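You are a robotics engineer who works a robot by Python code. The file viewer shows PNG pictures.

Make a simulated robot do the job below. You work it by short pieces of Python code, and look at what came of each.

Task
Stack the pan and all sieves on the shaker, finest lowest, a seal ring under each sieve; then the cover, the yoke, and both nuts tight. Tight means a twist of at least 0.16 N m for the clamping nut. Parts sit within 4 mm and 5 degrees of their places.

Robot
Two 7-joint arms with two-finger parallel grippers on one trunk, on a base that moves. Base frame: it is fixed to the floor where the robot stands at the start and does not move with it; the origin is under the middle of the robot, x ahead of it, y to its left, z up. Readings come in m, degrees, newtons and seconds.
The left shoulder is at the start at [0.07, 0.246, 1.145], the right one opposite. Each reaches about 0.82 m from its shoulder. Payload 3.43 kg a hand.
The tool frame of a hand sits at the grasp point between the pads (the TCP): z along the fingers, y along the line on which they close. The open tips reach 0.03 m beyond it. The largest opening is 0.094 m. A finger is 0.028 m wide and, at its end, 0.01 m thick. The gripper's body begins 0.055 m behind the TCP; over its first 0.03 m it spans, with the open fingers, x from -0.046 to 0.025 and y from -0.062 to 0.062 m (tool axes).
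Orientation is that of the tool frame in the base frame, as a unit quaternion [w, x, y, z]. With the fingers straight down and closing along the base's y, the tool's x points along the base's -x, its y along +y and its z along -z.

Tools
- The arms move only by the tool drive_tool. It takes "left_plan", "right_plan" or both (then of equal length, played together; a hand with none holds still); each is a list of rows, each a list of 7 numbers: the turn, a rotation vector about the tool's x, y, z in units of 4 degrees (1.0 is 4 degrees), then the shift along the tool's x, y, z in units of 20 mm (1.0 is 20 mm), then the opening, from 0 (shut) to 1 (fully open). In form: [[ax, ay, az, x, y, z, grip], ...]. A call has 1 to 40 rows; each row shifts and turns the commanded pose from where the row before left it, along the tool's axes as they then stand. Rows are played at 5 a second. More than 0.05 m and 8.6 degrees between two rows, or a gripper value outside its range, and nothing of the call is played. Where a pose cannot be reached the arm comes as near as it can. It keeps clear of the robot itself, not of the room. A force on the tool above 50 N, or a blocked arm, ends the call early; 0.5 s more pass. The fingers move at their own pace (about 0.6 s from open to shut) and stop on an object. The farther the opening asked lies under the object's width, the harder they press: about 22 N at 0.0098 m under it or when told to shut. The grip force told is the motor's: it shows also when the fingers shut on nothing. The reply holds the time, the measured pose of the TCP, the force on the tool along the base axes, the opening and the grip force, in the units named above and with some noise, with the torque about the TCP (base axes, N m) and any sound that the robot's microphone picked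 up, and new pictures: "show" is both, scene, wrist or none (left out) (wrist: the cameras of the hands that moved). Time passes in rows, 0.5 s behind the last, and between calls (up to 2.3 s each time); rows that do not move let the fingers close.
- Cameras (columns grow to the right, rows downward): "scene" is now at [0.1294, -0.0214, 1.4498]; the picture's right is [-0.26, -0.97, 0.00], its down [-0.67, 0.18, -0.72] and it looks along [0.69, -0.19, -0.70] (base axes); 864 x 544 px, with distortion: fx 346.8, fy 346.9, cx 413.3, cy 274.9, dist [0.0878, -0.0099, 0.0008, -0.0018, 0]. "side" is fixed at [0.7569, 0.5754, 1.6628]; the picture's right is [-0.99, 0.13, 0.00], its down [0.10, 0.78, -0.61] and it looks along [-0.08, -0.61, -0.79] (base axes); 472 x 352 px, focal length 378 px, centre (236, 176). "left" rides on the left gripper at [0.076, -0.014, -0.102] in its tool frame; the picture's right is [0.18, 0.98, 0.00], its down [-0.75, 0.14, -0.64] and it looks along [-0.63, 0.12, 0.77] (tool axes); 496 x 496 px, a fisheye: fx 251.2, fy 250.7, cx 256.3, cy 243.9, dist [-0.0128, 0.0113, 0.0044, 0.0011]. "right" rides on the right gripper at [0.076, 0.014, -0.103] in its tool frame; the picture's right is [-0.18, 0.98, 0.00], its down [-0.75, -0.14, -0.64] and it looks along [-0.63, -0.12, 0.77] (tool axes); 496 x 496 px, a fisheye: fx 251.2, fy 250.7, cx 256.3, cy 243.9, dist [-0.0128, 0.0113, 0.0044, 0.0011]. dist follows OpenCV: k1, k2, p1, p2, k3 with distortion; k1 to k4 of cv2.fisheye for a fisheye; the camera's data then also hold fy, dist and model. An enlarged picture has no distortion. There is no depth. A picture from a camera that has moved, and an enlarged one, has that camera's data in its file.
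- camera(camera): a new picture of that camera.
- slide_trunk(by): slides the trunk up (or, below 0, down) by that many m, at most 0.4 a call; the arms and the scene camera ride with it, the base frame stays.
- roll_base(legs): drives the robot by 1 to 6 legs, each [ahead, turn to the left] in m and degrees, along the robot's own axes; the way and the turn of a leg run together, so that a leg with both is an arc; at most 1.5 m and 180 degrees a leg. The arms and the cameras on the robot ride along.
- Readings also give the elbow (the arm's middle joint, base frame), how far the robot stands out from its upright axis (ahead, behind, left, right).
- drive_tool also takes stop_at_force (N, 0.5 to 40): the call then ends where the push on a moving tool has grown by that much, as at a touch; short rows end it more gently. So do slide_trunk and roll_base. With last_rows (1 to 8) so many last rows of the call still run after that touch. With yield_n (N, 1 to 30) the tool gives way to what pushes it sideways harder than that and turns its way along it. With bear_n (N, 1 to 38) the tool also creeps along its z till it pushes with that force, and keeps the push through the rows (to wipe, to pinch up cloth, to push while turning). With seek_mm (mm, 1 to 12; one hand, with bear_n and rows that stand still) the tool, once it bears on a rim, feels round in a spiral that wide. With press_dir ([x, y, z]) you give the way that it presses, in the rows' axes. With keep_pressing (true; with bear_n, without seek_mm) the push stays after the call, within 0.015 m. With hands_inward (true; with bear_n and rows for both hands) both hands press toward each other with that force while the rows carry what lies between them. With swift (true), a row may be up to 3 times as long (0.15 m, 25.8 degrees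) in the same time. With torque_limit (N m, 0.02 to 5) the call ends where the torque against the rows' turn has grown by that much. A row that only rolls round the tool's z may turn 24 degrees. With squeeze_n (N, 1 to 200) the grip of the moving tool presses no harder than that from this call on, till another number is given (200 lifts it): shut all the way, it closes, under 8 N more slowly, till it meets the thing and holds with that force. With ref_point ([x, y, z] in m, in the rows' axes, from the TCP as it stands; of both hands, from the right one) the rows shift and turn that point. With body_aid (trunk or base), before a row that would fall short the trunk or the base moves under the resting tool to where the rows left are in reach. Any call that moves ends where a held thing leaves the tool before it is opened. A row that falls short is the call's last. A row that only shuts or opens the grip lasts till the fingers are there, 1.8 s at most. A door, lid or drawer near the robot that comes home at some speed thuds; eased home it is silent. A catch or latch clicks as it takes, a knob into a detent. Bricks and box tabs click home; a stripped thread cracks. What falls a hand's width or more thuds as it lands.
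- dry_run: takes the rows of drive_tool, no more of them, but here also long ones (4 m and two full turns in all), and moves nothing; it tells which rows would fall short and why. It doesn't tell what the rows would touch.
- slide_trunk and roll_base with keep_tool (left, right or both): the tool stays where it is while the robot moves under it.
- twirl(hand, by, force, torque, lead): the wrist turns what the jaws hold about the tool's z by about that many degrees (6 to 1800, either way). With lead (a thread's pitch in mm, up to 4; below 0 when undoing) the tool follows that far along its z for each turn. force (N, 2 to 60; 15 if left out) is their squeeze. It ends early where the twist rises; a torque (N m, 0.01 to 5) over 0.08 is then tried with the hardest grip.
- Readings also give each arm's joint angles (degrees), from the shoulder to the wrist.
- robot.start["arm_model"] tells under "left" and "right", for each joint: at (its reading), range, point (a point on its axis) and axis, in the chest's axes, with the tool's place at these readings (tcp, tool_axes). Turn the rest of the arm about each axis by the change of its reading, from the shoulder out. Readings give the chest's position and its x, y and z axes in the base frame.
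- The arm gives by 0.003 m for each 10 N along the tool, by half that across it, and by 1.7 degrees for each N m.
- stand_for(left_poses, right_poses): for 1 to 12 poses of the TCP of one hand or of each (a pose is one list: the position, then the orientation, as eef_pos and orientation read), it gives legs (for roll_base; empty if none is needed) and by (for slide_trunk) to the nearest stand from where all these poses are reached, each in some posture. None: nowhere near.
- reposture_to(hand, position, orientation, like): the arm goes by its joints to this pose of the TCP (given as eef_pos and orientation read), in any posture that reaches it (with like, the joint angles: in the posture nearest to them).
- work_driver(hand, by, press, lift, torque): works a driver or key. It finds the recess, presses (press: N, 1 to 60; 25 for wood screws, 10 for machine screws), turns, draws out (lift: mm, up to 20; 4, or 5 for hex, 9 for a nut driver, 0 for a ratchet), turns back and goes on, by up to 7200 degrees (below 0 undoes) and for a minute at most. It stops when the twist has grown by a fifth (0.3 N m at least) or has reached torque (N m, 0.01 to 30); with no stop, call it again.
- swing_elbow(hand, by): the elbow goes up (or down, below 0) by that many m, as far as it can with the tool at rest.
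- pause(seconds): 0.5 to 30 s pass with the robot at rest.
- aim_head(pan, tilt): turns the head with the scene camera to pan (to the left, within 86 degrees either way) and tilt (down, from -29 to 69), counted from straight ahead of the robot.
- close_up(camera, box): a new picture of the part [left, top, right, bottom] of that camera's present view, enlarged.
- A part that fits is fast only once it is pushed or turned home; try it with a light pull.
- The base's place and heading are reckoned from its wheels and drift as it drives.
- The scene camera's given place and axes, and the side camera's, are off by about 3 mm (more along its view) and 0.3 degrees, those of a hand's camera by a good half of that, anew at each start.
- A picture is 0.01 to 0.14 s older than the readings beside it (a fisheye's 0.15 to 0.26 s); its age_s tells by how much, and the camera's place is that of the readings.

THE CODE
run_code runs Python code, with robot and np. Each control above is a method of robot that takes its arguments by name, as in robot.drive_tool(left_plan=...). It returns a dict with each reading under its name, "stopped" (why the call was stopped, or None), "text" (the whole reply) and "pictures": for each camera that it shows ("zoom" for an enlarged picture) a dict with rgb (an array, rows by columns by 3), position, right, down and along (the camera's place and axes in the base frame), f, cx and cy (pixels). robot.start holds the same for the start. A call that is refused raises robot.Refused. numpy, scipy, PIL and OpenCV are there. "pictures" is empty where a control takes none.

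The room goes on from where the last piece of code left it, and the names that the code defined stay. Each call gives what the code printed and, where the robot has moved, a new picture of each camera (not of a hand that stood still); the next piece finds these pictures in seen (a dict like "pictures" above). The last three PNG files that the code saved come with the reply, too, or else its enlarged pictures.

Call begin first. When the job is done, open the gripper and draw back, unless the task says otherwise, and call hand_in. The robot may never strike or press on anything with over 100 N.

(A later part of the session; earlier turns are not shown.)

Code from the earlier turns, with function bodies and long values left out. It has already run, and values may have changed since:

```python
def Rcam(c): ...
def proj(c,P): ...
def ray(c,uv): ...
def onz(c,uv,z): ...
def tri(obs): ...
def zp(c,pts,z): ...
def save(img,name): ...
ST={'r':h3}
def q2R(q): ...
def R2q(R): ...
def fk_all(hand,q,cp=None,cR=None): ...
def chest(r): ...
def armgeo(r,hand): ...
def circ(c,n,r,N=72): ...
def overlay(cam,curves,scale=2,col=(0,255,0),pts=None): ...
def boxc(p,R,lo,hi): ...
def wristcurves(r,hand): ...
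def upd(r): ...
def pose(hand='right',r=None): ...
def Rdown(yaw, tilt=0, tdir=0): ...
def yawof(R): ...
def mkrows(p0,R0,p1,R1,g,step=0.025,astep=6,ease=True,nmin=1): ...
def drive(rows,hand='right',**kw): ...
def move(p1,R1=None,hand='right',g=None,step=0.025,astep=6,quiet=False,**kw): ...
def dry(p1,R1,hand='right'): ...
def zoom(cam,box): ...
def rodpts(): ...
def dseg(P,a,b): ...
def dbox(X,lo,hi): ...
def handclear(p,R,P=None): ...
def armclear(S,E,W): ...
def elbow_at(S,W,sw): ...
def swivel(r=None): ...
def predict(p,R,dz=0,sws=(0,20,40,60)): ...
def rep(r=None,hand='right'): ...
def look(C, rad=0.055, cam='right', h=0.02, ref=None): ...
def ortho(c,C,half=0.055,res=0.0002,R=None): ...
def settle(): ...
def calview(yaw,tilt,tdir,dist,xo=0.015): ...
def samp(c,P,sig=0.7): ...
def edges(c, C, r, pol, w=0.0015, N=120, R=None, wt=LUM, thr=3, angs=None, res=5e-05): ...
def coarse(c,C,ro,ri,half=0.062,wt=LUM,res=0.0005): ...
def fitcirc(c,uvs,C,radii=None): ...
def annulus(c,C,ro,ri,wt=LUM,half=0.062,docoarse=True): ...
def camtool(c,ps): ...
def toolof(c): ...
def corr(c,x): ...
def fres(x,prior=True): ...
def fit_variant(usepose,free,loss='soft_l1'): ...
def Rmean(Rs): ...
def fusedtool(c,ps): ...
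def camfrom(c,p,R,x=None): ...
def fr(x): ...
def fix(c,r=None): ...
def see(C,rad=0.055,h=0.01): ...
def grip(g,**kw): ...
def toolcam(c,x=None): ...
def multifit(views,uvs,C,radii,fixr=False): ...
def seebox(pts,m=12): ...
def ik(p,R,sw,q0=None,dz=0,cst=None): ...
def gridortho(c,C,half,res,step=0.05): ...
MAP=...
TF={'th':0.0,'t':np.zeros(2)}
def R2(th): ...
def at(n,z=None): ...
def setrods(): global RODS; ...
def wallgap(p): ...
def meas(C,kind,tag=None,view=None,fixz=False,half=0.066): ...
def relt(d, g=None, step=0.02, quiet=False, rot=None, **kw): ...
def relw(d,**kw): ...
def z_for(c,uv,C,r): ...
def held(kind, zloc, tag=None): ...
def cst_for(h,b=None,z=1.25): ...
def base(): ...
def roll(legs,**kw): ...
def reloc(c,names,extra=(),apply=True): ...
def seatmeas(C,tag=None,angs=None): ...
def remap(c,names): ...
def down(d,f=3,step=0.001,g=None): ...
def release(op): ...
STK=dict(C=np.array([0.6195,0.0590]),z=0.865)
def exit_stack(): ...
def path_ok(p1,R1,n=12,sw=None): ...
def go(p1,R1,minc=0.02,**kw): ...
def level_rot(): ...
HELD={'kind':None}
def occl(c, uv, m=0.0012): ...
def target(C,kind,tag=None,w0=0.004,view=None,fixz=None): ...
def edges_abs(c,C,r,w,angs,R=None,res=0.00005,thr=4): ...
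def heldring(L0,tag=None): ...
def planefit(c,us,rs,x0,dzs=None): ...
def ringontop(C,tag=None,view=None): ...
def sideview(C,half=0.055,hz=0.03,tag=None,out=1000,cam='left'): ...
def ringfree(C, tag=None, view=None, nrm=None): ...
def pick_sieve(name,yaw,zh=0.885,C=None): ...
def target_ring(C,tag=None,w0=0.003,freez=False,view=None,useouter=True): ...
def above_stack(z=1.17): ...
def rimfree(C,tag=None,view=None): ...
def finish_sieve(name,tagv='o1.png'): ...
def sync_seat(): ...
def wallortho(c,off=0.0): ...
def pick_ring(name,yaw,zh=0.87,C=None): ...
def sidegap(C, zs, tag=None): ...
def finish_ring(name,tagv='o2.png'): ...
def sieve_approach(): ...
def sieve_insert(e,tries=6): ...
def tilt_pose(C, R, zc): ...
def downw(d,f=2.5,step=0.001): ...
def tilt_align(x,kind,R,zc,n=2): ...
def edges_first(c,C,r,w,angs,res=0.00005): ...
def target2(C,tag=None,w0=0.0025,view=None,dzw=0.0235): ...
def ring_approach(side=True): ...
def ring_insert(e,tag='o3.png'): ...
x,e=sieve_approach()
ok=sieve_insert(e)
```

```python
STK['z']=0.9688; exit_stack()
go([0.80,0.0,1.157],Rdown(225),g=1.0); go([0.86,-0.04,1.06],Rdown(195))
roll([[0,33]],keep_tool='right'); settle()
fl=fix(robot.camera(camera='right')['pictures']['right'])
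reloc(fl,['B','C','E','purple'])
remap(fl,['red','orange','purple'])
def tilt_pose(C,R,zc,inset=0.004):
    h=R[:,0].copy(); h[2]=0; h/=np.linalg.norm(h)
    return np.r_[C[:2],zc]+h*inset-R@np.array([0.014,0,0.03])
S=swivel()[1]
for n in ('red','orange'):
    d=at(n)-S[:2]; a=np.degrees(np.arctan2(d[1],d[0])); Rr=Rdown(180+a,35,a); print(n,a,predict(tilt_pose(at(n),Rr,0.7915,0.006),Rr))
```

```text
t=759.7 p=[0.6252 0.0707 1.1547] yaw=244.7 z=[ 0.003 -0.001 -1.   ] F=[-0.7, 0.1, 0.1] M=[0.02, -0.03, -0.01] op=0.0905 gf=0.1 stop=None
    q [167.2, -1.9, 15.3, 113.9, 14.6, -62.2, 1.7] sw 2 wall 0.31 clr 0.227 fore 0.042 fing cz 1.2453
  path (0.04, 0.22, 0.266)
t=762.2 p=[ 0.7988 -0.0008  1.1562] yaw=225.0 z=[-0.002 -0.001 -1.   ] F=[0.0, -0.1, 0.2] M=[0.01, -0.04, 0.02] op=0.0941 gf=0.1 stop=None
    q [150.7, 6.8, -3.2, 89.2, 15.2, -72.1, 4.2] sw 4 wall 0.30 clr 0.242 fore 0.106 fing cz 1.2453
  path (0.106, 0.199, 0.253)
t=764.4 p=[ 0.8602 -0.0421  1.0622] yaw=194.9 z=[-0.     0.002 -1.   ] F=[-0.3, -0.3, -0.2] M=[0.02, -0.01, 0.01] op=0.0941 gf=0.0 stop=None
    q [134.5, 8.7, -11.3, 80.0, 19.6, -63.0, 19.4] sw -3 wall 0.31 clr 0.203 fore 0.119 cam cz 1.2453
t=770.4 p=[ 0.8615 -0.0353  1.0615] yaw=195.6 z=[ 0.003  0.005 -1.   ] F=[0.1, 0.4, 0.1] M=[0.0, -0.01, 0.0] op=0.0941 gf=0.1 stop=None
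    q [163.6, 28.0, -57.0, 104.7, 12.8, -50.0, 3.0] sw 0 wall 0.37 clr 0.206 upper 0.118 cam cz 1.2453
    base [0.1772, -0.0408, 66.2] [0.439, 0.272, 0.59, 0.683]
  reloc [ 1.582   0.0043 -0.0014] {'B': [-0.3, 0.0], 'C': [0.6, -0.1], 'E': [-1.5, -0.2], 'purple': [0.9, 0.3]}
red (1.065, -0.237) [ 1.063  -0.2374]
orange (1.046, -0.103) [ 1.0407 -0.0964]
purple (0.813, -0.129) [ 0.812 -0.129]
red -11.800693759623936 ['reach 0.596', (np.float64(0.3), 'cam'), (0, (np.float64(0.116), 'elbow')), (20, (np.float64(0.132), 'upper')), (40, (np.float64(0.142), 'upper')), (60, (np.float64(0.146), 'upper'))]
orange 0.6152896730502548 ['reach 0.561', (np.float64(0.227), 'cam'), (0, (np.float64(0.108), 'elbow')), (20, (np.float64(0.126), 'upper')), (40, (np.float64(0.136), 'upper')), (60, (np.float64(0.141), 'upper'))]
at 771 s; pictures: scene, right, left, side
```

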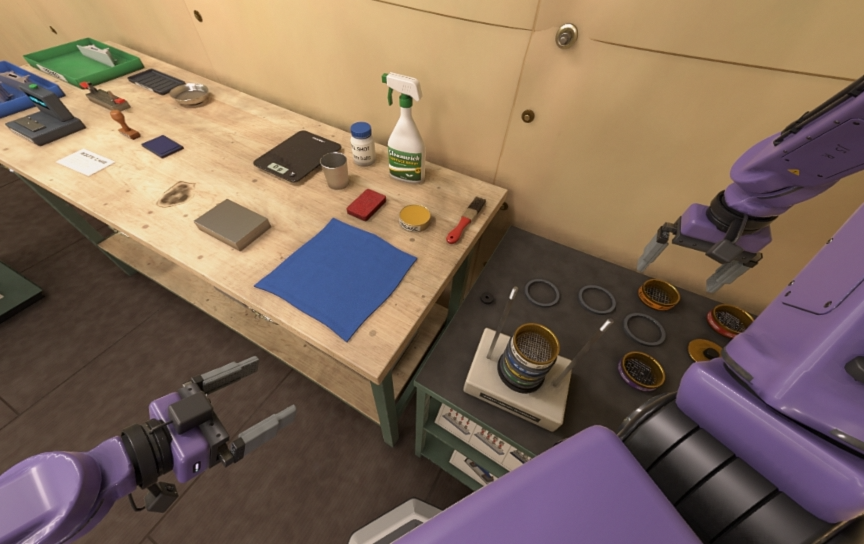

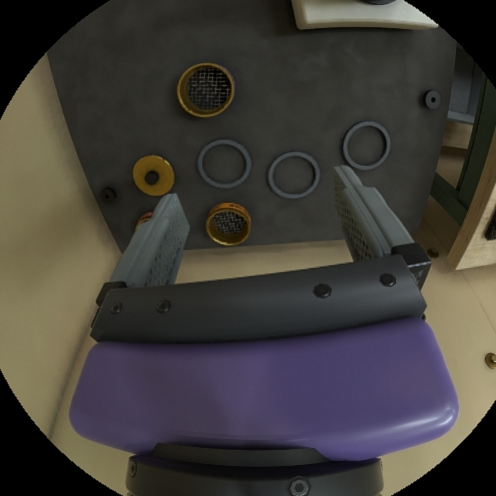

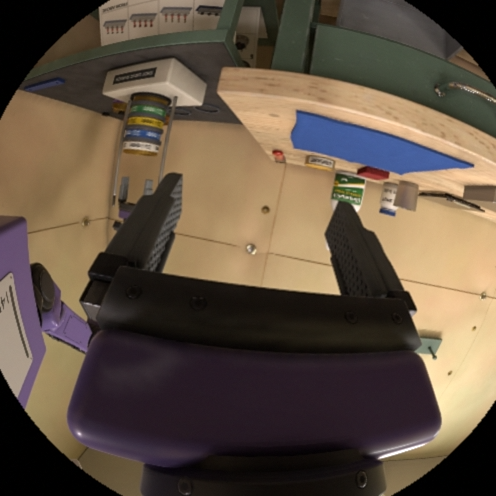

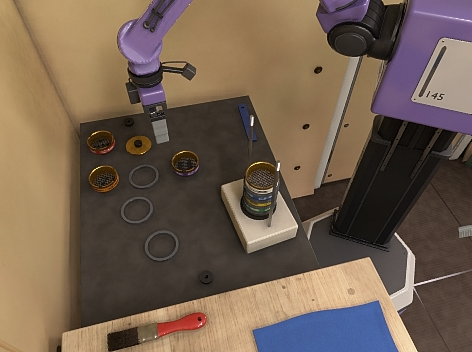

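```python
go([0.97,-0.15,0.95],Rdown(175,12,-8)); settle()
XP={}
for n in ('red','orange'):
    x,loc,c=meas(at(n,0.8115),'sieve'); XP[n]=onz(c,proj(c,x),0.8115)[0]; print(n,XP[n])
Rr=Rdown(168,35,-12); pg=tilt_pose(XP['red'],Rr,0.7915,0.006)
go(pg-Rr[:,2]*0.075,Rr); settle()
x,loc,c=meas(XP['red'],'sieve','o1.png'); print(onz(c,proj(c,x),0.8115))
```

```text
path (0.12, 0.178, 0.26)
t=773.5 p=[ 0.9705 -0.1511  0.9516] yaw=175.2 z=[ 0.202 -0.028 -0.979] F=[0.4, 0.4, 0.6] M=[0.02, 0.0, 0.01] op=0.0941 gf=0.0 stop=None
    q [148.6, 53.1, -60.9, 80.5, 22.3, -34.2, -3.1] sw -8 wall 0.32 clr 0.18 upper 0.226 cam cz 1.2453
  meas sieve: C=[ 1.0757 -0.2097  0.8141] (at given z [ 1.0779 -0.2107], r 38.34 36.04) e=0.063/0.048 n=200 tool=[-80.38 -47.7  157.3 ]
red [ 1.0779 -0.2107  0.8115]
  meas sieve: C=[ 1.0493 -0.0707  0.8143] (at given z [ 1.0515 -0.07  ], r 38.39 35.98) e=0.069/0.045 n=183 tool=[-43.15  88.45 147.69]
orange [ 1.0515 -0.07    0.8115]
  path (0.226, 0.142, 0.259)
t=776.0 p=[ 1.0255 -0.1998  0.8825] yaw=167.9 z=[ 0.561 -0.123 -0.819] F=[-0.2, -0.6, 0.2] M=[0.02, -0.02, 0.01] op=0.0941 gf=0.1 stop=None
    q [146.3, 69.9, -54.1, 73.0, 15.0, 1.6, -16.0] sw -0 wall 0.27 clr 0.16 upper 0.265 cam cz 1.2453
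  meas sieve: C=[ 1.0775 -0.2116  0.8119] (at given z [ 1.0772 -0.2115], r 38.66 34.72) e=0.186/0.070 n=197 tool=[-3.63 -0.35 88.66]
[[ 1.0781 -0.2117  0.8115]]
at 777 s; pictures: scene, right, side, o1.png
```

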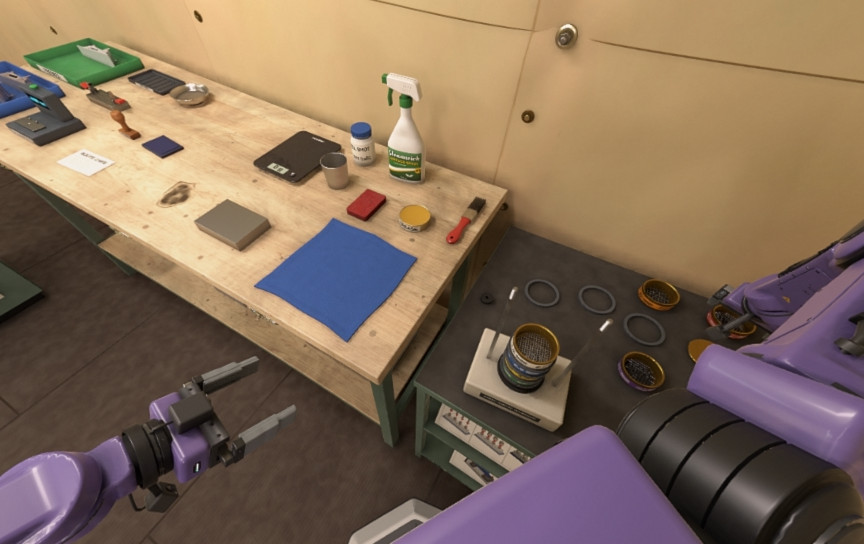

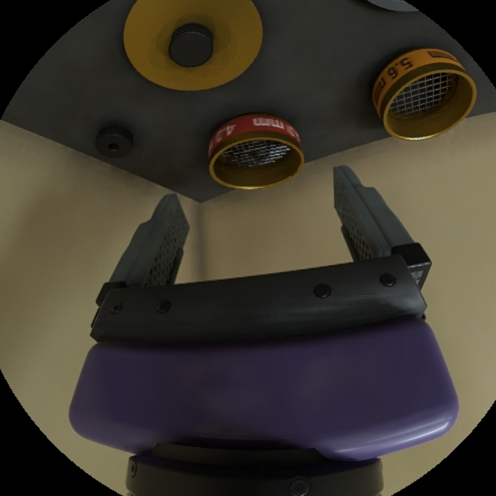

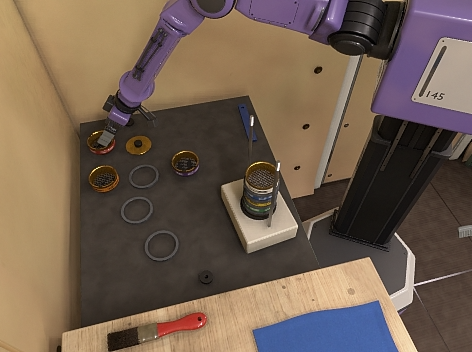

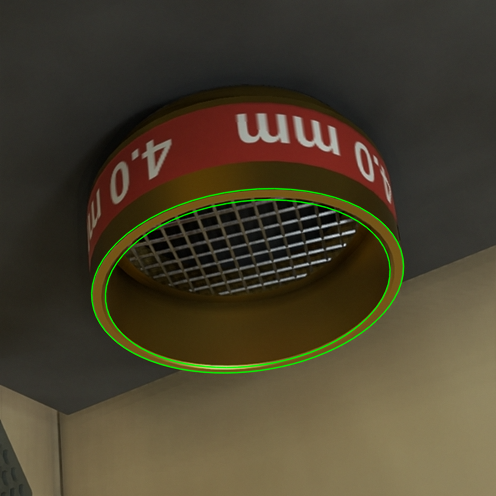

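```python
def tilt_grab_sieve(x,Rr):
    for back in (0.035,0.0):
        x,loc,c=meas(x,'sieve'); assert abs(x[2]-0.8115)<0.003
        p,Rc=c['tool']; d=tilt_pose(x,Rc,x[2]-0.0195,0.006)-Rc[:,2]*back-p
        r=relw(d,quiet=True,stop_at_force=4); assert not r['stopped']; settle()
    x,loc,c=meas(x,'sieve'); p,Rc=c['tool']; d=tilt_pose(x,Rc,x[2]-0.0195,0.006)-p; print('  d',d*1000)
    if np.linalg.norm(d)>0.0015: relw(d*0.8,quiet=True)
    grip(0.0,squeeze_n=18); settle(); rep(); assert 0.073<ST['r']['right_opening']<0.080
    p0=pose()[0]; off=x-p0
    relw([0,0,0.012],step=0.004,quiet=True); settle()
    xx,loc,ln,c=rimfree(x+[0,0,0.012],'o1.png')
    return off
def tilt_drop(name,Wxy,off,lift=0.035):
    p,R=pose(); go(p+[0,0,lift],R,step=0.012,quiet=True); p,R=pose()
    go(np.r_[at(Wxy)-off[:2],p[2]],R,step=0.018)
    go(np.r_[at(Wxy)-off[:2],0.8115-off[2]+0.010],R,step=0.01,stop_at_force=3,quiet=True)
    downw(0.016); release(0.094)
    relt([0,0,-0.07],step=0.012,quiet=True); settle()
    x,loc,c=meas(np.r_[at(Wxy),0.8115],'sieve'); MAP[name]=tuple(R2(-TF['th'])@(x[:2]-TF['t'])); print(name,MAP[name])
off=tilt_grab_sieve(x,Rr)
```

```text
meas sieve: C=[ 1.0774 -0.2115  0.8121] (at given z [ 1.0767 -0.2113], r 38.50 34.62) e=0.173/0.049 n=199 tool=[-3.62 -0.31 88.51]
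  meas sieve: C=[ 1.0777 -0.2106  0.8108] (at given z [ 1.0747 -0.2097], r 37.82 33.98) e=0.214/0.080 n=198 tool=[-1.57  0.97 54.1 ]
  meas sieve: C=[ 1.0795 -0.2112  0.8104] (at given z [ 1.0787 -0.2109], r 37.67 35.44) e=0.113/0.147 n=167 tool=[-3.99  0.08 17.91]
  d [ 1.7822 -0.2854  0.7214]
t=784.0 p=[ 1.0673 -0.2078  0.8244] yaw=167.9 z=[ 0.561 -0.119 -0.819] F=[-0.4, 0.0, 0.7] M=[0.02, 0.0, 0.0] op=0.077 gf=16.9 stop=None
    q [77.6, 75.7, 6.9, 43.4, 20.0, -10.3, -9.5] sw -6 wall 0.28 clr 0.105 elbow 0.305 cam cz 1.2453
  rim: [ 1.0778 -0.2108  0.8235] lean [ 0.47 -0.05] e=0.054 n=151 tool=[-1.08  0.04 17.69]
at 786 s; pictures: scene, right, side, o1.png
```

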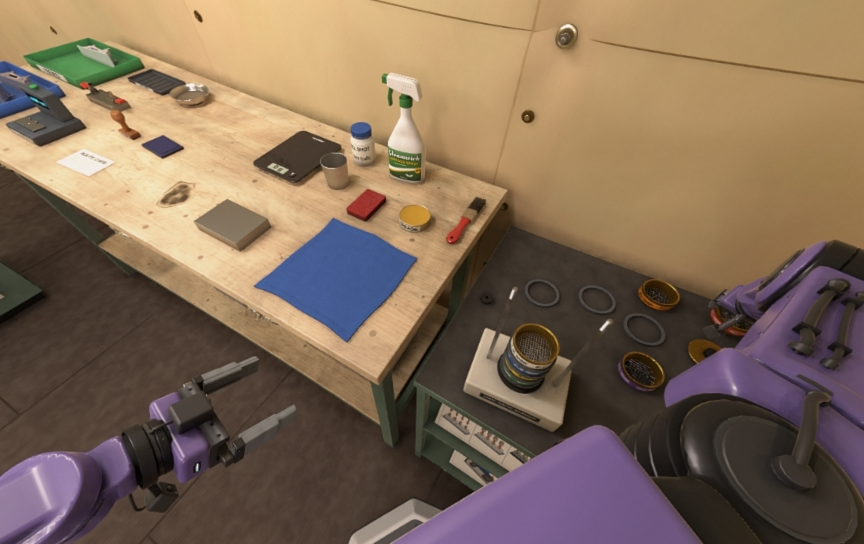

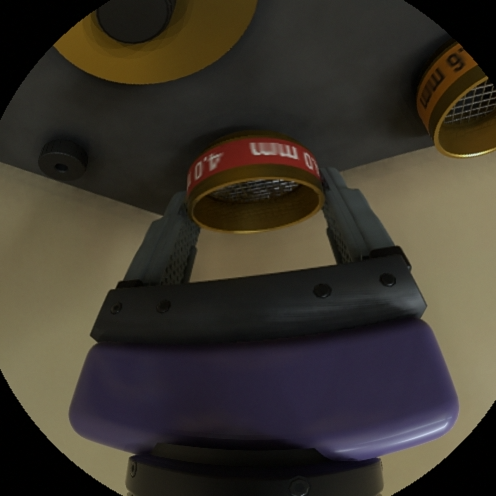

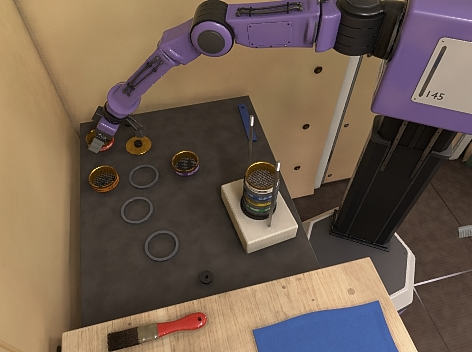

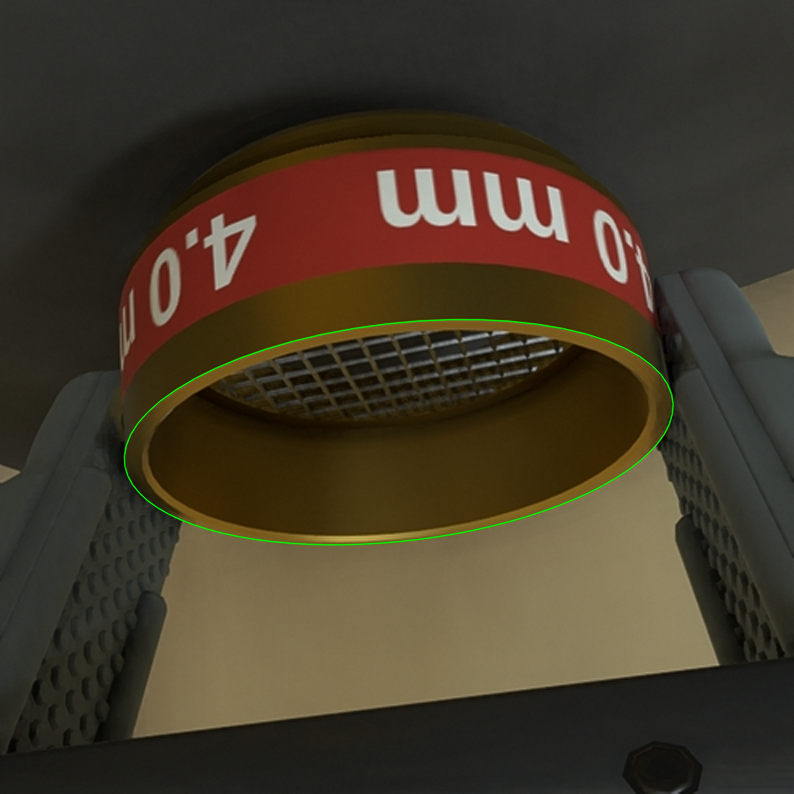

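```python
p,R=pose()
for w in [(0.70,-0.24),(0.74,-0.25),(0.80,-0.245)]:
    print(w,dry(np.r_[at(w)-off[:2],0.85],R),path_ok(np.r_[at(w)-off[:2],0.85],R))
```

```text
(0.7, -0.24) every row is in reach (0.151, 0.103, 0.149)
(0.74, -0.25) every row is in reach (0.161, 0.103, 0.163)
(0.8, -0.245) every row is in reach (0.163, 0.103, 0.19)
at 786 s; pictures: scene, side
```

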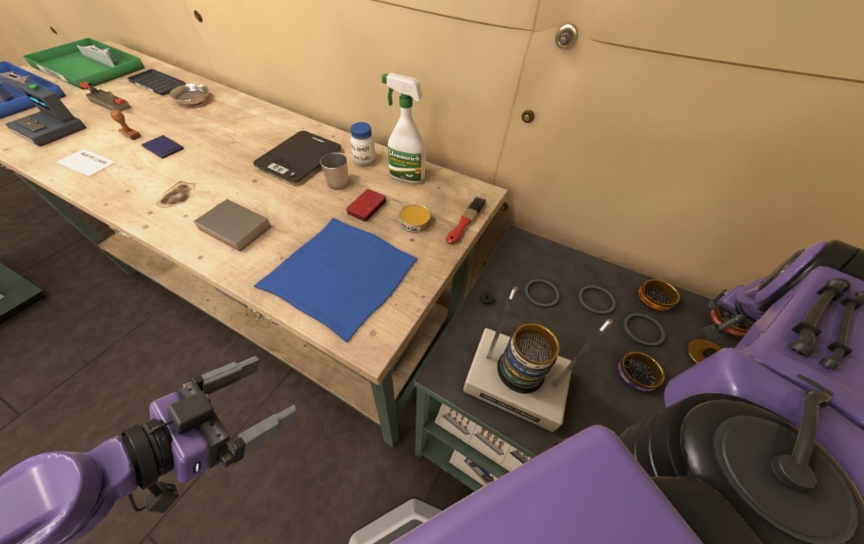

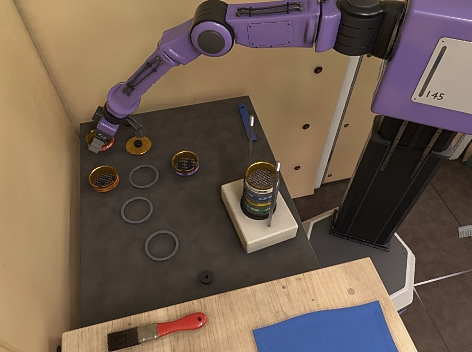

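```python
for w in [(0.70,-0.24),(0.74,-0.25),(0.80,-0.245)]:
    for z in (0.825,0.87): print(w,z,[(sw,ik(np.r_[at(w)-off[:2],z],R,sw).tolist()) for sw in (-20,0)])
go(p+[0,0,0.035],R,step=0.012); p,R=pose()
go(np.r_[at((0.86,-0.245))-off[:2],p[2]],R,step=0.018)
```

```text
(0.7, -0.24) 0.825 [(-20, [159.0, 73.0, -81.0, 128.0, -36.0, 69.0, -10.0]), (0, [216.0, 68.0, -128.0, 128.0, -34.0, 63.0, -27.0])]
(0.7, -0.24) 0.87 [(-20, [164.0, 64.0, -86.0, 135.0, -38.0, 67.0, -7.0]), (0, [204.0, 59.0, -117.0, 135.0, -34.0, 60.0, -25.0])]
(0.74, -0.25) 0.825 [(-20, [151.0, 70.0, -73.0, 122.0, -34.0, 61.0, -2.0]), (0, [205.0, 69.0, -116.0, 122.0, -31.0, 55.0, -21.0])]
(0.74, -0.25) 0.87 [(-20, [157.0, 61.0, -81.0, 129.0, -36.0, 59.0, 1.0]), (0, [196.0, 60.0, -109.0, 129.0, -31.0, 52.0, -19.0])]
(0.8, -0.245) 0.825 [(-20, [137.0, 66.0, -60.0, 114.0, -30.0, 50.0, 8.0]), (0, [185.0, 70.0, -95.0, 114.0, -24.0, 46.0, -14.0])]
(0.8, -0.245) 0.87 [(-20, [147.0, 58.0, -70.0, 121.0, -33.0, 48.0, 11.0]), (0, [183.0, 61.0, -93.0, 121.0, -24.0, 43.0, -12.0])]
  path (0.306, 0.103, 0.253)
t=787.5 p=[ 1.0673 -0.2099  0.873 ] yaw=167.9 z=[ 0.561 -0.119 -0.819] F=[0.0, 0.1, -1.2] M=[0.02, 0.06, 0.01] op=0.077 gf=16.8 stop=None
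    q [118.9, 74.5, -31.7, 54.7, 17.3, -9.2, -9.2] sw -4 wall 0.28 clr 0.136 upper 0.306 cam cz 1.2453
  path (0.172, 0.124, 0.212)
t=790.6 p=[ 0.858  -0.2141  0.8724] yaw=167.8 z=[ 0.561 -0.121 -0.819] F=[0.0, 0.5, -0.3] M=[0.01, 0.0, 0.01] op=0.077 gf=16.2 stop=None
    q [151.6, 59.0, -69.8, 111.0, -27.8, 35.3, 12.5] sw -13 wall 0.29 clr 0.152 fore 0.167 cam cz 1.2455
at 791 s; pictures: scene, right, side
```

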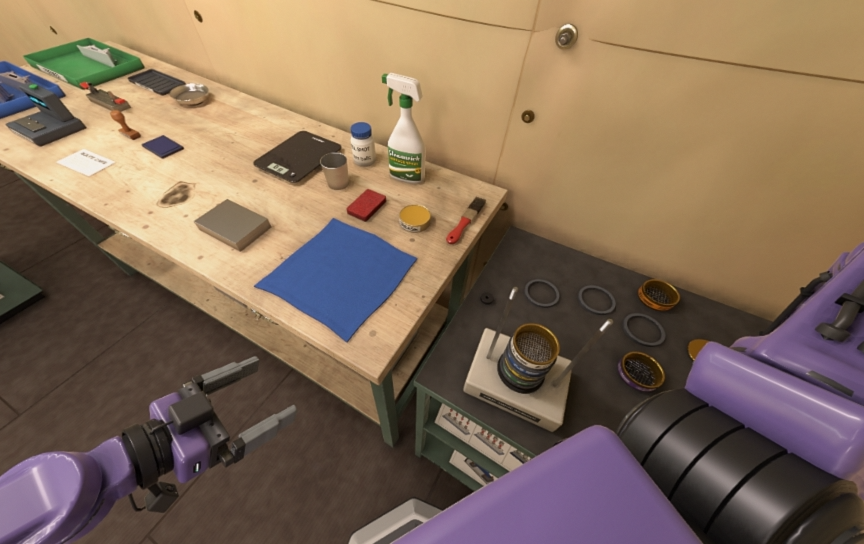

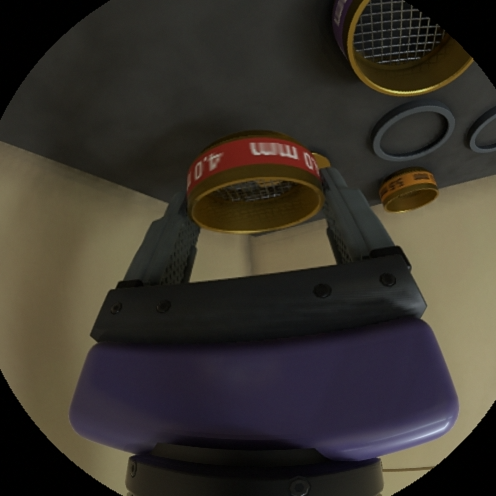

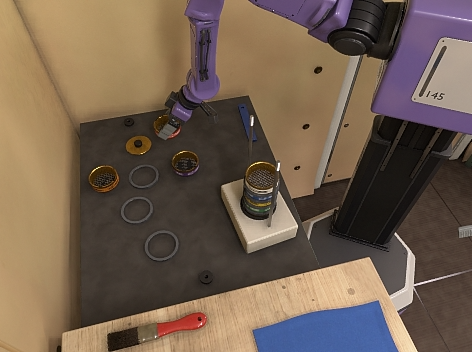

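```python
tilt_drop('red',(0.715,-0.25),off,lift=0.0)
Ro=Rdown(180,30,0); pg=tilt_pose(XP['orange'],Ro,0.7915,0.006)
go([0.85,-0.17,0.92],Rdown(175,32,-5))
go(pg-Ro[:,2]*0.075,Ro); settle()
off=tilt_grab_sieve(XP['orange'],Ro)
```

```text
path (0.167, 0.134, 0.245)
  path (0.16, 0.131, 0.185)
t=793.6 p=[ 0.7147 -0.2305  0.8724] yaw=167.9 z=[ 0.561 -0.119 -0.819] F=[0.6, -0.1, 0.6] M=[-0.03, 0.0, -0.02] op=0.077 gf=16.6 stop=None
    q [147.7, 61.6, -75.6, 132.1, -40.2, 65.7, 3.0] sw -28 wall 0.28 clr 0.142 fore 0.163 body cz 1.2455
  path (0.16, 0.109, 0.227)
t=798.9 p=[ 0.7138 -0.2271  0.8252] yaw=167.8 z=[ 0.561 -0.121 -0.819] F=[0.2, -0.5, 0.3] M=[0.0, 0.0, -0.01] op=0.077 gf=16.8 stop=stopped in row 13 (right hand): the force on the tool changed by as much as was asked; the commanded pose now lies on the row's line, as far along as the tool got
    q [146.5, 71.7, -70.7, 124.9, -36.7, 66.7, -3.3] sw -24 wall 0.26 clr 0.142 fore 0.159 body cz 1.2455
    TEXT: ["stopped in row 13 (right hand): the force on the tool changed by as much as was asked; the commanded pose now lies on the row's line, as far along as the tool got"]
t=800.0 p=[ 0.7137 -0.2255  0.8247] yaw=167.8 z=[ 0.561 -0.121 -0.819] F=[-0.5, -0.5, -0.1] M=[0.0, 0.0, 0.0] op=0.0943 gf=0.0 stop=None
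    q [146.5, 71.7, -70.6, 125.0, -36.6, 66.9, -3.5] sw -24 wall 0.26 clr 0.142 fore 0.158 body cz 1.2455
  meas sieve: C=[ 0.7236 -0.2307  0.812 ] (at given z [ 0.7244 -0.2309], r 38.09 35.81) e=0.074/0.073 n=197 tool=[ 0.   -0.31 86.88]
red (np.float64(0.7126769144928561), np.float64(-0.24904908447814567))
  path (0.138, 0.086, 0.239)
t=805.2 p=[ 0.8507 -0.1678  0.9184] yaw=174.9 z=[ 0.533 -0.051 -0.845] F=[-0.6, -0.2, 0.4] M=[-0.02, 0.0, 0.01] op=0.0943 gf=0.0 stop=None
    q [152.1, 46.7, -68.5, 119.6, -33.8, 31.2, 18.6] sw -13 wall 0.33 clr 0.133 fore 0.137 cam cz 1.2455
  path (0.136, 0.12, 0.28)
t=807.7 p=[ 1.0026 -0.0711  0.8904] yaw=179.6 z=[ 0.5    0.005 -0.866] F=[0.4, 0.0, 0.6] M=[0.02, 0.0, 0.01] op=0.0943 gf=0.1 stop=None
    q [135.4, 58.0, -40.3, 81.7, -23.0, -0.6, 23.6] sw -0 wall 0.33 clr 0.154 fore 0.2 cam cz 1.2455
  meas sieve: C=[ 1.0507 -0.0686  0.8121] (at given z [ 1.0515 -0.0687], r 38.09 35.77) e=0.072/0.066 n=195 tool=[-3.38  2.26 91.64]
  meas sieve: C=[ 1.0514 -0.0685  0.8108] (at given z [ 1.0495 -0.0683], r 37.37 35.09) e=0.081/0.079 n=190 tool=[-0.    0.19 51.83]
  meas sieve: C=[ 1.0515 -0.0689  0.8107] (at given z [ 1.0512 -0.0688], r 37.81 35.49) e=0.123/0.126 n=181 tool=[-2.3  -1.52 16.93]
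  d [ 1.5761 -1.6329 -0.0451]
t=816.0 p=[ 1.0444 -0.0684  0.8247] yaw=179.9 z=[ 0.495 -0.001 -0.869] F=[-0.3, 0.0, 1.0] M=[0.01, 0.02, -0.01] op=0.0752 gf=17.4 stop=None
    q [100.7, 68.1, -5.0, 56.8, -21.9, -9.4, 22.6] sw 5 wall 0.32 clr 0.104 elbow 0.241 cam cz 1.2455
  rim: [ 1.0511 -0.0683  0.8231] lean [0.36 0.16] e=0.051 n=154 tool=[-0.04  0.04 15.89]
at 818 s; pictures: scene, right, side, o1.png
```

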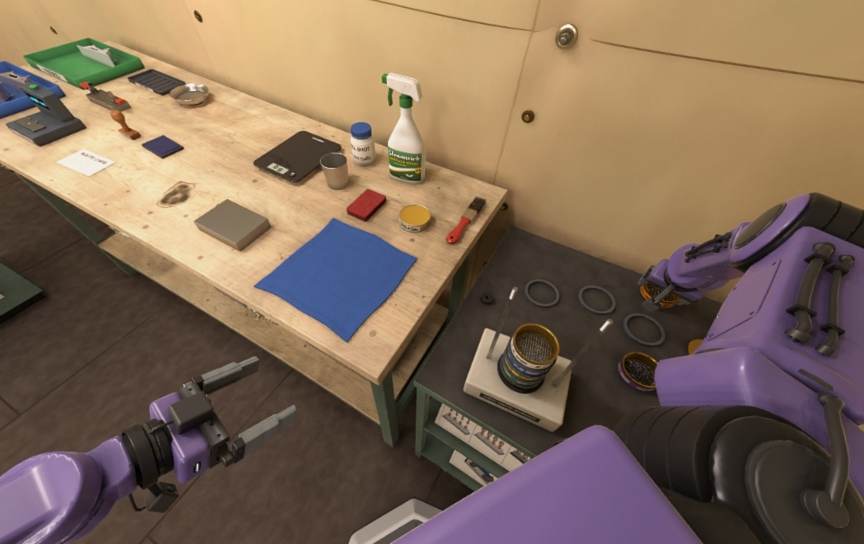

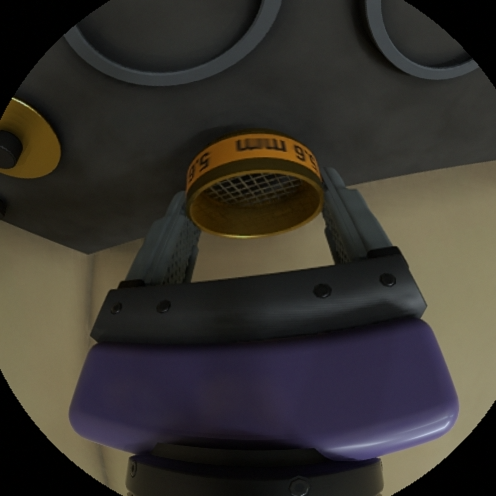

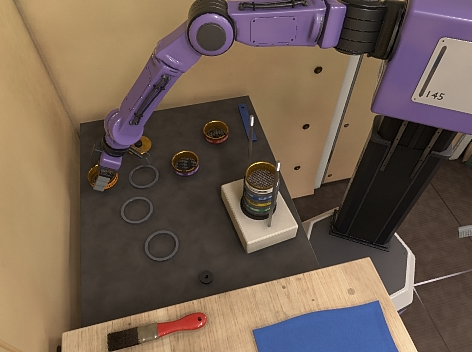

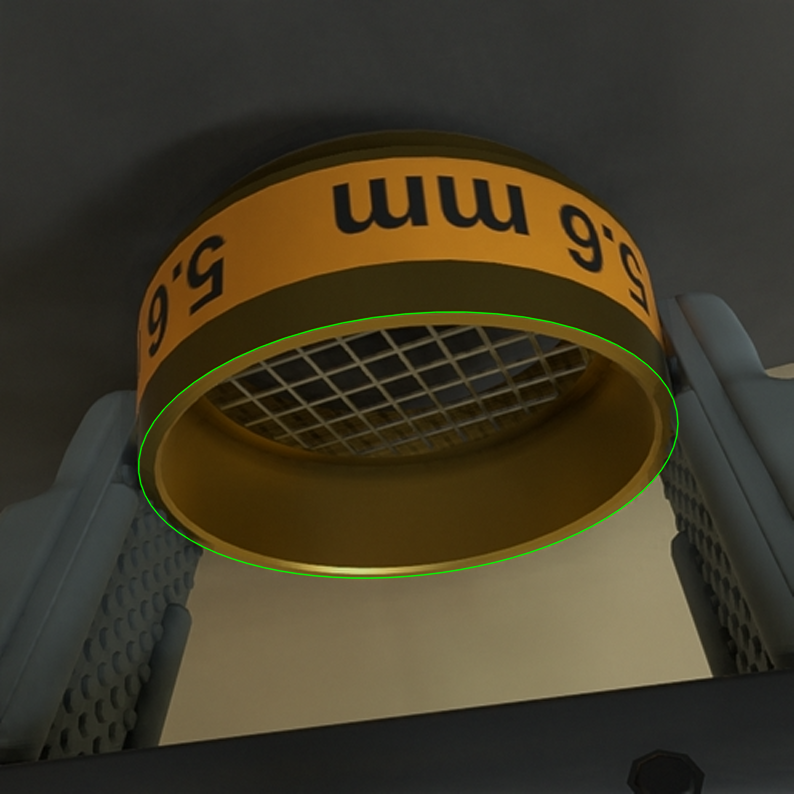

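```python
print(MAP)
print(pose('right'), off)
import inspect
```

```text
{'A': (np.float64(0.9094169317546522), np.float64(0.22714912997826614)), 'B': (0.878, 0.122), 'C': (0.947, 0.009), 'D': (0.81, -0.001), 'E': (0.932, -0.105), 'F': (0.661, -0.103), 'G': (0.746, -0.346), 'pan': (0.848, 0.219), 'green': (0.759, 0.139), 'purple': (np.float64(0.8120003811818238), np.float64(-0.12897239169783922)), 'white': (np.float64(0.7994786684546293), np.float64(-0.23701341157901668)), 'yellow': (np.float64(0.6884813536239394), np.float64(-0.23551874624880118)), 'blue': (0.873, -0.335), 'orange': (np.float64(1.040681550464076), np.float64(-0.09635063201997114)), 'red': (np.float64(0.7126769144928561), np.float64(-0.24904908447814567)), 'cover': (0.95, -0.229), 'nut1': (0.771, 0.222), 'nut2': (0.988, -0.329), 'yoke': (0.6085, -0.2965), 'seat': (np.float64(0.6230056076974815), np.float64(0.0632287354405932)), 'rodL': (np.float64(0.6068056076974815), np.float64(0.1284287354405932)), 'rodR': (np.float64(0.6408056076974815), np.float64(-0.001971264559406799))}
(array([ 1.0436, -0.068 ,  0.837 ]), array([[-0.869 ,  0.0044,  0.4948],
       [ 0.0034,  1.    , -0.003 ],
       [-0.4948, -0.0009, -0.869 ]])) [ 0.0071 -0.0005 -0.014 ]
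at 818 s; pictures: none, as the robot has not moved
```

```python
tilt_drop('orange',(0.835,-0.26),off)
rep()
```

```text
path (0.24, 0.104, 0.288)
  path (0.186, 0.126, 0.162)
t=823.2 p=[ 0.839  -0.24    0.8725] yaw=179.9 z=[ 0.495 -0.001 -0.869] F=[0.3, 0.0, -0.7] M=[-0.01, 0.0, -0.01] op=0.0752 gf=17.5 stop=None
    q [150.8, 59.8, -77.1, 109.6, -57.8, 38.1, 27.9] sw -21 wall 0.29 clr 0.176 fore 0.219 cam cz 1.245
  path (0.217, 0.145, 0.236)
t=827.9 p=[ 0.8385 -0.2392  0.8256] yaw=179.9 z=[ 0.495 -0.001 -0.869] F=[-0.5, -0.1, -1.1] M=[-0.02, 0.0, -0.01] op=0.0752 gf=17.4 stop=stopped in row 11 (right hand): the force on the tool changed by as much as was asked; the commanded pose now lies on the row's line, as far along as the tool got
    q [147.8, 68.4, -71.4, 103.1, -52.0, 37.2, 21.2] sw -19 wall 0.27 clr 0.167 upper 0.218 cam cz 1.245
    TEXT: ["stopped in row 11 (right hand): the force on the tool changed by as much as was asked; the commanded pose now lies on the row's line, as far along as the tool got"]
t=829.5 p=[ 0.8382 -0.2376  0.8242] yaw=179.9 z=[ 0.495 -0.001 -0.869] F=[0.0, 0.4, 0.5] M=[-0.01, 0.01, -0.01] op=0.0941 gf=0.1 stop=None
    q [147.8, 68.4, -71.3, 103.2, -51.7, 37.2, 21.0] sw -18 wall 0.26 clr 0.168 upper 0.216 cam cz 1.245
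  meas sieve: C=[ 0.8452 -0.2385  0.8116] (at given z [ 0.8454 -0.2385], r 37.94 35.64) e=0.068/0.056 n=199 tool=[-0.49  0.27 84.72]
orange (np.float64(0.8340884206934863), np.float64(-0.26018652072902004))
t=832.2 p=[ 0.8022 -0.2383  0.8853] yaw=179.9 z=[ 0.495 -0.001 -0.869] F=[0.8, 0.1, 0.3] M=[-0.04, 0.04, -0.03] op=0.0941 gf=0.0 stop=None
    q [148.6, 56.2, -78.3, 117.5, -57.9, 44.9, 24.4] sw -25 wall 0.30 clr 0.17 fore 0.203 body cz 1.245
at 832 s; pictures: scene, right, side, 930_zoom.png
```

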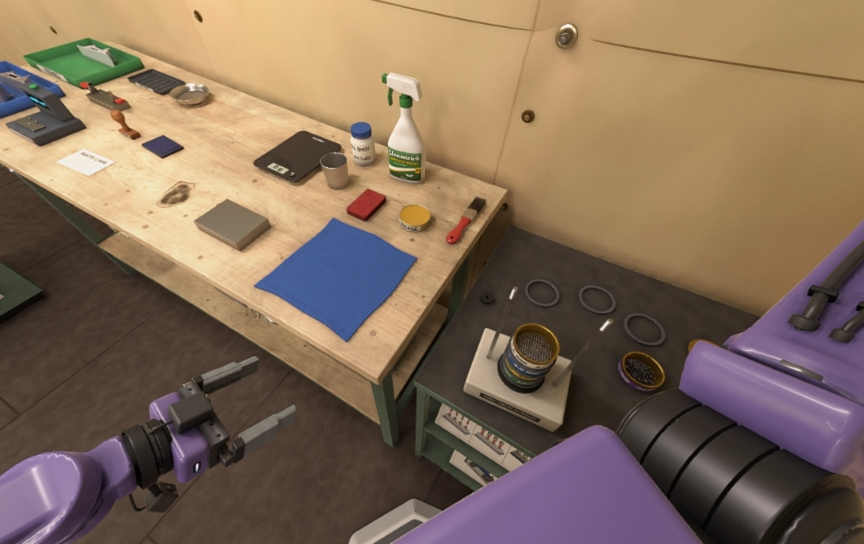

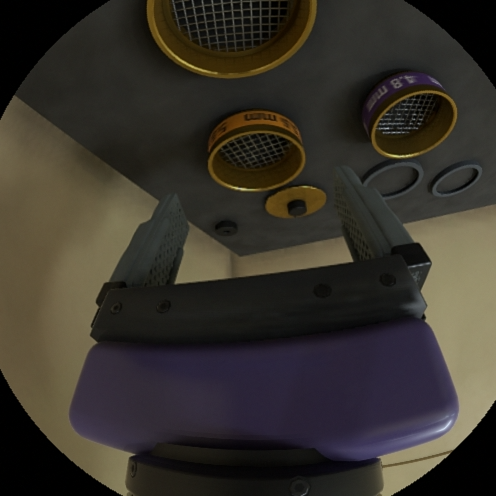

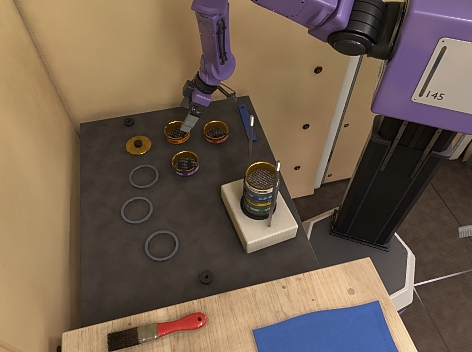

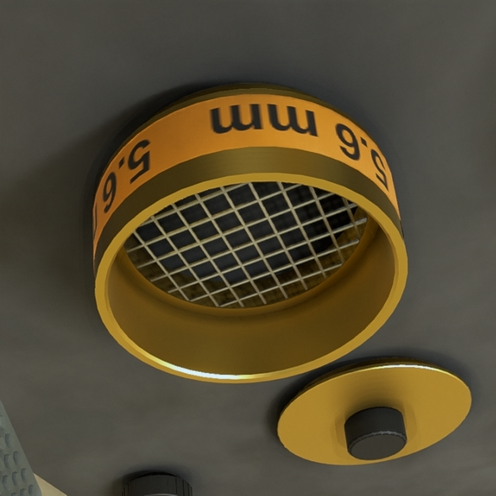

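```python
for nm in ('B','C','E','cover','nut1','nut2'):
    C=at(nm,0.815)
    print(nm,C,predict(C,Rdown(200),sws=(-20,0,20,40,60)))
```

```text
B [0.8786 0.1448 0.815 ] ['reach 0.552', (np.float64(0.155), 'cam'), (-20, (np.float64(0.098), 'elbow')), (0, (np.float64(0.1), 'elbow')), (20, (np.float64(0.095), 'elbow')), (40, (np.float64(0.087), 'elbow')), (60, (np.float64(0.076), 'elbow'))]
C [0.9507 0.0337 0.815 ] ['reach 0.581', (np.float64(0.19), 'cam'), (-20, (np.float64(0.069), 'elbow')), (0, (np.float64(0.082), 'elbow')), (20, (np.float64(0.091), 'elbow')), (40, (np.float64(0.095), 'elbow')), (60, (np.float64(0.094), 'elbow'))]
E [ 0.9388 -0.0807  0.815 ] ['reach 0.560', (np.float64(0.203), 'cam'), (-20, (np.float64(0.098), 'elbow')), (0, (np.float64(0.122), 'upper')), (20, (np.float64(0.136), 'upper')), (40, (np.float64(0.145), 'upper')), (60, (np.float64(0.149), 'upper'))]
cover [ 0.9602 -0.2041  0.815 ] ['reach 0.593', (np.float64(0.298), 'cam'), (-20, (np.float64(0.109), 'elbow')), (0, (np.float64(0.131), 'upper')), (20, (np.float64(0.145), 'upper')), (40, (np.float64(0.153), 'upper')), (60, (np.float64(0.157), 'upper'))]
nut1 [0.7689 0.2418 0.815 ] ['reach 0.521', (np.float64(0.081), 'cam'), (-20, (np.float64(0.052), 'fore')), (0, (np.float64(0.063), 'fore')), (20, (np.float64(0.073), 'fore')), (40, (np.float64(0.08), 'fore')), (60, (np.float64(0.058), 'elbow'))]
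nut2 [ 1.001 -0.303  0.815] ['reach 0.657', (np.float64(0.4), 'cam')]
at 832 s; pictures: none, as the robot has not moved
```

```python
HELD['kind']=None
p,R=pose()
go(np.r_[0.85,-0.20,1.0],Rdown(190),g=1.0)
go(np.r_[at('B'),1.0],Rdown(205))
HL=pick_ring('B',205)
```

```text
path (0.203, 0.148, 0.255)
t=834.4 p=[ 0.8501 -0.2     1.0005] yaw=190.0 z=[ 0.002  0.    -1.   ] F=[-0.6, -0.1, -0.2] M=[-0.01, 0.0, -0.01] op=0.0941 gf=0.0 stop=None
    q [131.9, 34.6, -78.0, 102.2, -139.3, 59.5, 99.8] sw -41 wall 0.41 clr 0.179 upper 0.216 cam cz 1.2453
  path (0.107, 0.147, 0.38)
t=838.1 p=[0.8773 0.1432 1.0012] yaw=205.3 z=[ 0.    -0.002 -1.   ] F=[0.0, 0.7, -0.3] M=[0.01, -0.01, -0.01] op=0.0941 gf=0.1 stop=None
    q [114.3, 4.2, -55.1, 85.6, -141.0, 69.5, 129.0] sw -48 wall 0.58 clr 0.157 fore 0.155 cam cz 1.2461
  path (0.155, 0.062, 0.546)
t=840.1 p=[0.8785 0.1469 0.8689] yaw=205.0 z=[ 0.  0. -1.] F=[-0.8, 0.4, 0.0] M=[-0.02, -0.01, -0.01] op=0.0941 gf=0.0 stop=None
    q [98.3, 10.9, -46.2, 74.8, -130.3, 58.4, 132.6] sw -48 wall 0.57 clr 0.082 fore 0.156 cam cz 1.2443
  meas ring: C=[0.8789 0.1477 0.7874] (at given z [0.8789 0.1477], r 42.00 35.03) e=0.056/0.089 n=239 tool=[-0.28  0.97 81.89]
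  meas ring: C=[0.8794 0.1474 0.7859] (at given z [0.8786 0.1472], r 41.59 34.69) e=0.092/0.108 n=237 tool=[ 1.14  0.3  41.34]
  meas ring: C=[0.8805 0.148  0.787 ] (at given z [0.8812 0.1482], r 42.39 35.37) e=0.084/0.097 n=238 tool=[-0.19 -0.31 33.97]
t=847.8 p=[0.8782 0.1475 0.81  ] yaw=205.0 z=[ 0.002  0.    -1.   ] F=[0.7, -0.3, 0.3] M=[0.02, 0.0, -0.03] op=0.0941 gf=0.0 stop=stopped in row 13 (right hand): the force on the tool changed by as much as was asked; the commanded pose now lies on the row's line, as far along as the tool got
    q [89.2, 13.8, -42.4, 66.2, -127.4, 55.0, 135.6] sw -49 wall 0.56 clr 0.039 elbow 0.156 cam cz 1.2448
    TEXT: ["stopped in row 13 (right hand): the force on the tool changed by as much as was asked; the commanded pose now lies on the row's line, as far along as the tool got"]
  meas ring: C=[0.88   0.1475 0.7854] (at given z [0.8791 0.1472], r 41.46 34.58) e=0.100/0.109 n=237 tool=[-0.64 -0.69 24.47]
t=850.6 p=[0.8788 0.1477 0.8108] yaw=205.0 z=[ 0.002  0.    -1.   ] F=[-0.7, -0.6, 0.1] M=[-0.03, 0.04, 0.02] op=0.0829 gf=11.0 stop=None
    q [89.4, 13.7, -42.5, 66.4, -127.4, 55.0, 135.5] sw -49 wall 0.56 clr 0.041 elbow 0.156 cam cz 1.2448
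  held ring: level fit [-0.39  0.15 25.41] e=0.188 n=217; free fit [-0.2   0.39 25.28] lean x,y [0.15 0.72] e=0.134
at 853 s; pictures: scene, right, side, o1.png
```

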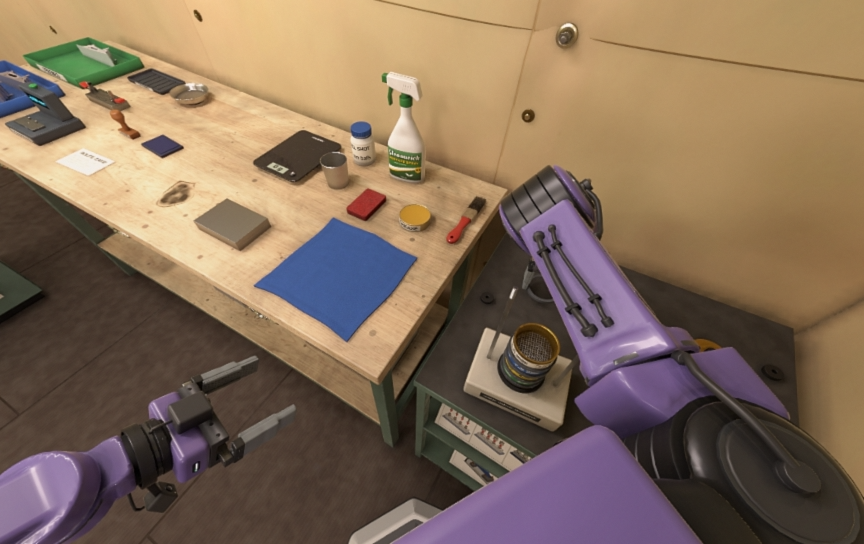

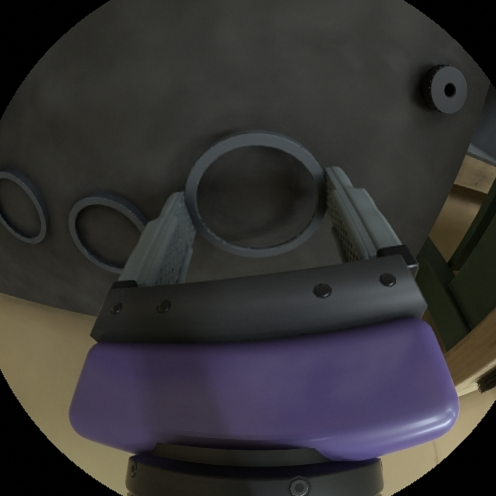

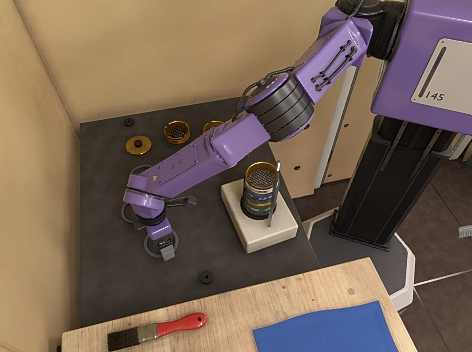

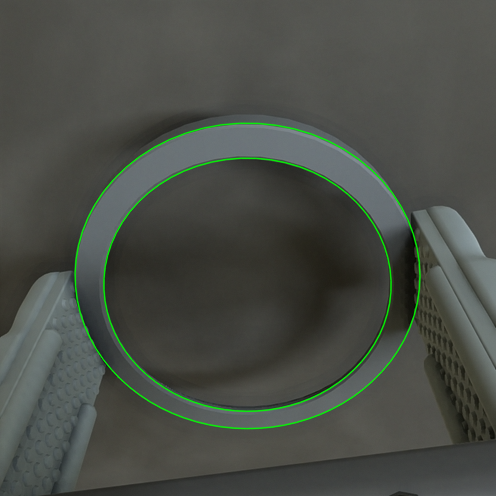

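```python
p,R=pose()
r=move(np.r_[p[:2],1.0],R,stop_at_force=6); assert not r['stopped']
go(np.r_[0.86,-0.02,1.12],Rdown(205))
print(swivel())
for sw in (-40,-20,0,10): print(sw, elbow_at(swivel()[1],swivel()[3],sw))
```

```text
t=860.4 p=[0.8778 0.1458 0.9984] yaw=205.0 z=[ 0.002  0.    -1.   ] F=[1.1, 0.4, -0.6] M=[0.0, 0.01, 0.01] op=0.0829 gf=11.1 stop=None
    q [114.0, 4.1, -55.1, 85.3, -140.6, 69.5, 129.5] sw -46 wall 0.57 clr 0.156 fore 0.155 cam cz 1.2447
  path (0.123, 0.136, 0.497)
t=863.2 p=[ 0.8596 -0.0208  1.1211] yaw=205.0 z=[ 0.002  0.    -1.   ] F=[0.1, 0.0, -0.9] M=[-0.01, 0.04, 0.02] op=0.0829 gf=10.9 stop=None
    q [130.8, 5.1, -74.9, 103.0, -151.2, 79.0, 104.9] sw -46 wall 0.53 clr 0.203 upper 0.155 cam cz 1.2454
(np.float64(-46.13694409627815), array([ 0.4321, -0.0744,  1.2455]), array([0.5712, 0.1042, 1.4253]), array([ 0.8597, -0.0193,  1.3121]))
-40 [0.5698 0.0885 1.4434]
-20 [0.5725 0.0209 1.4818]
0 [ 0.5803 -0.0553  1.4952]
10 [ 0.5858 -0.0938  1.4918]
at 863 s; pictures: scene, right, side
```

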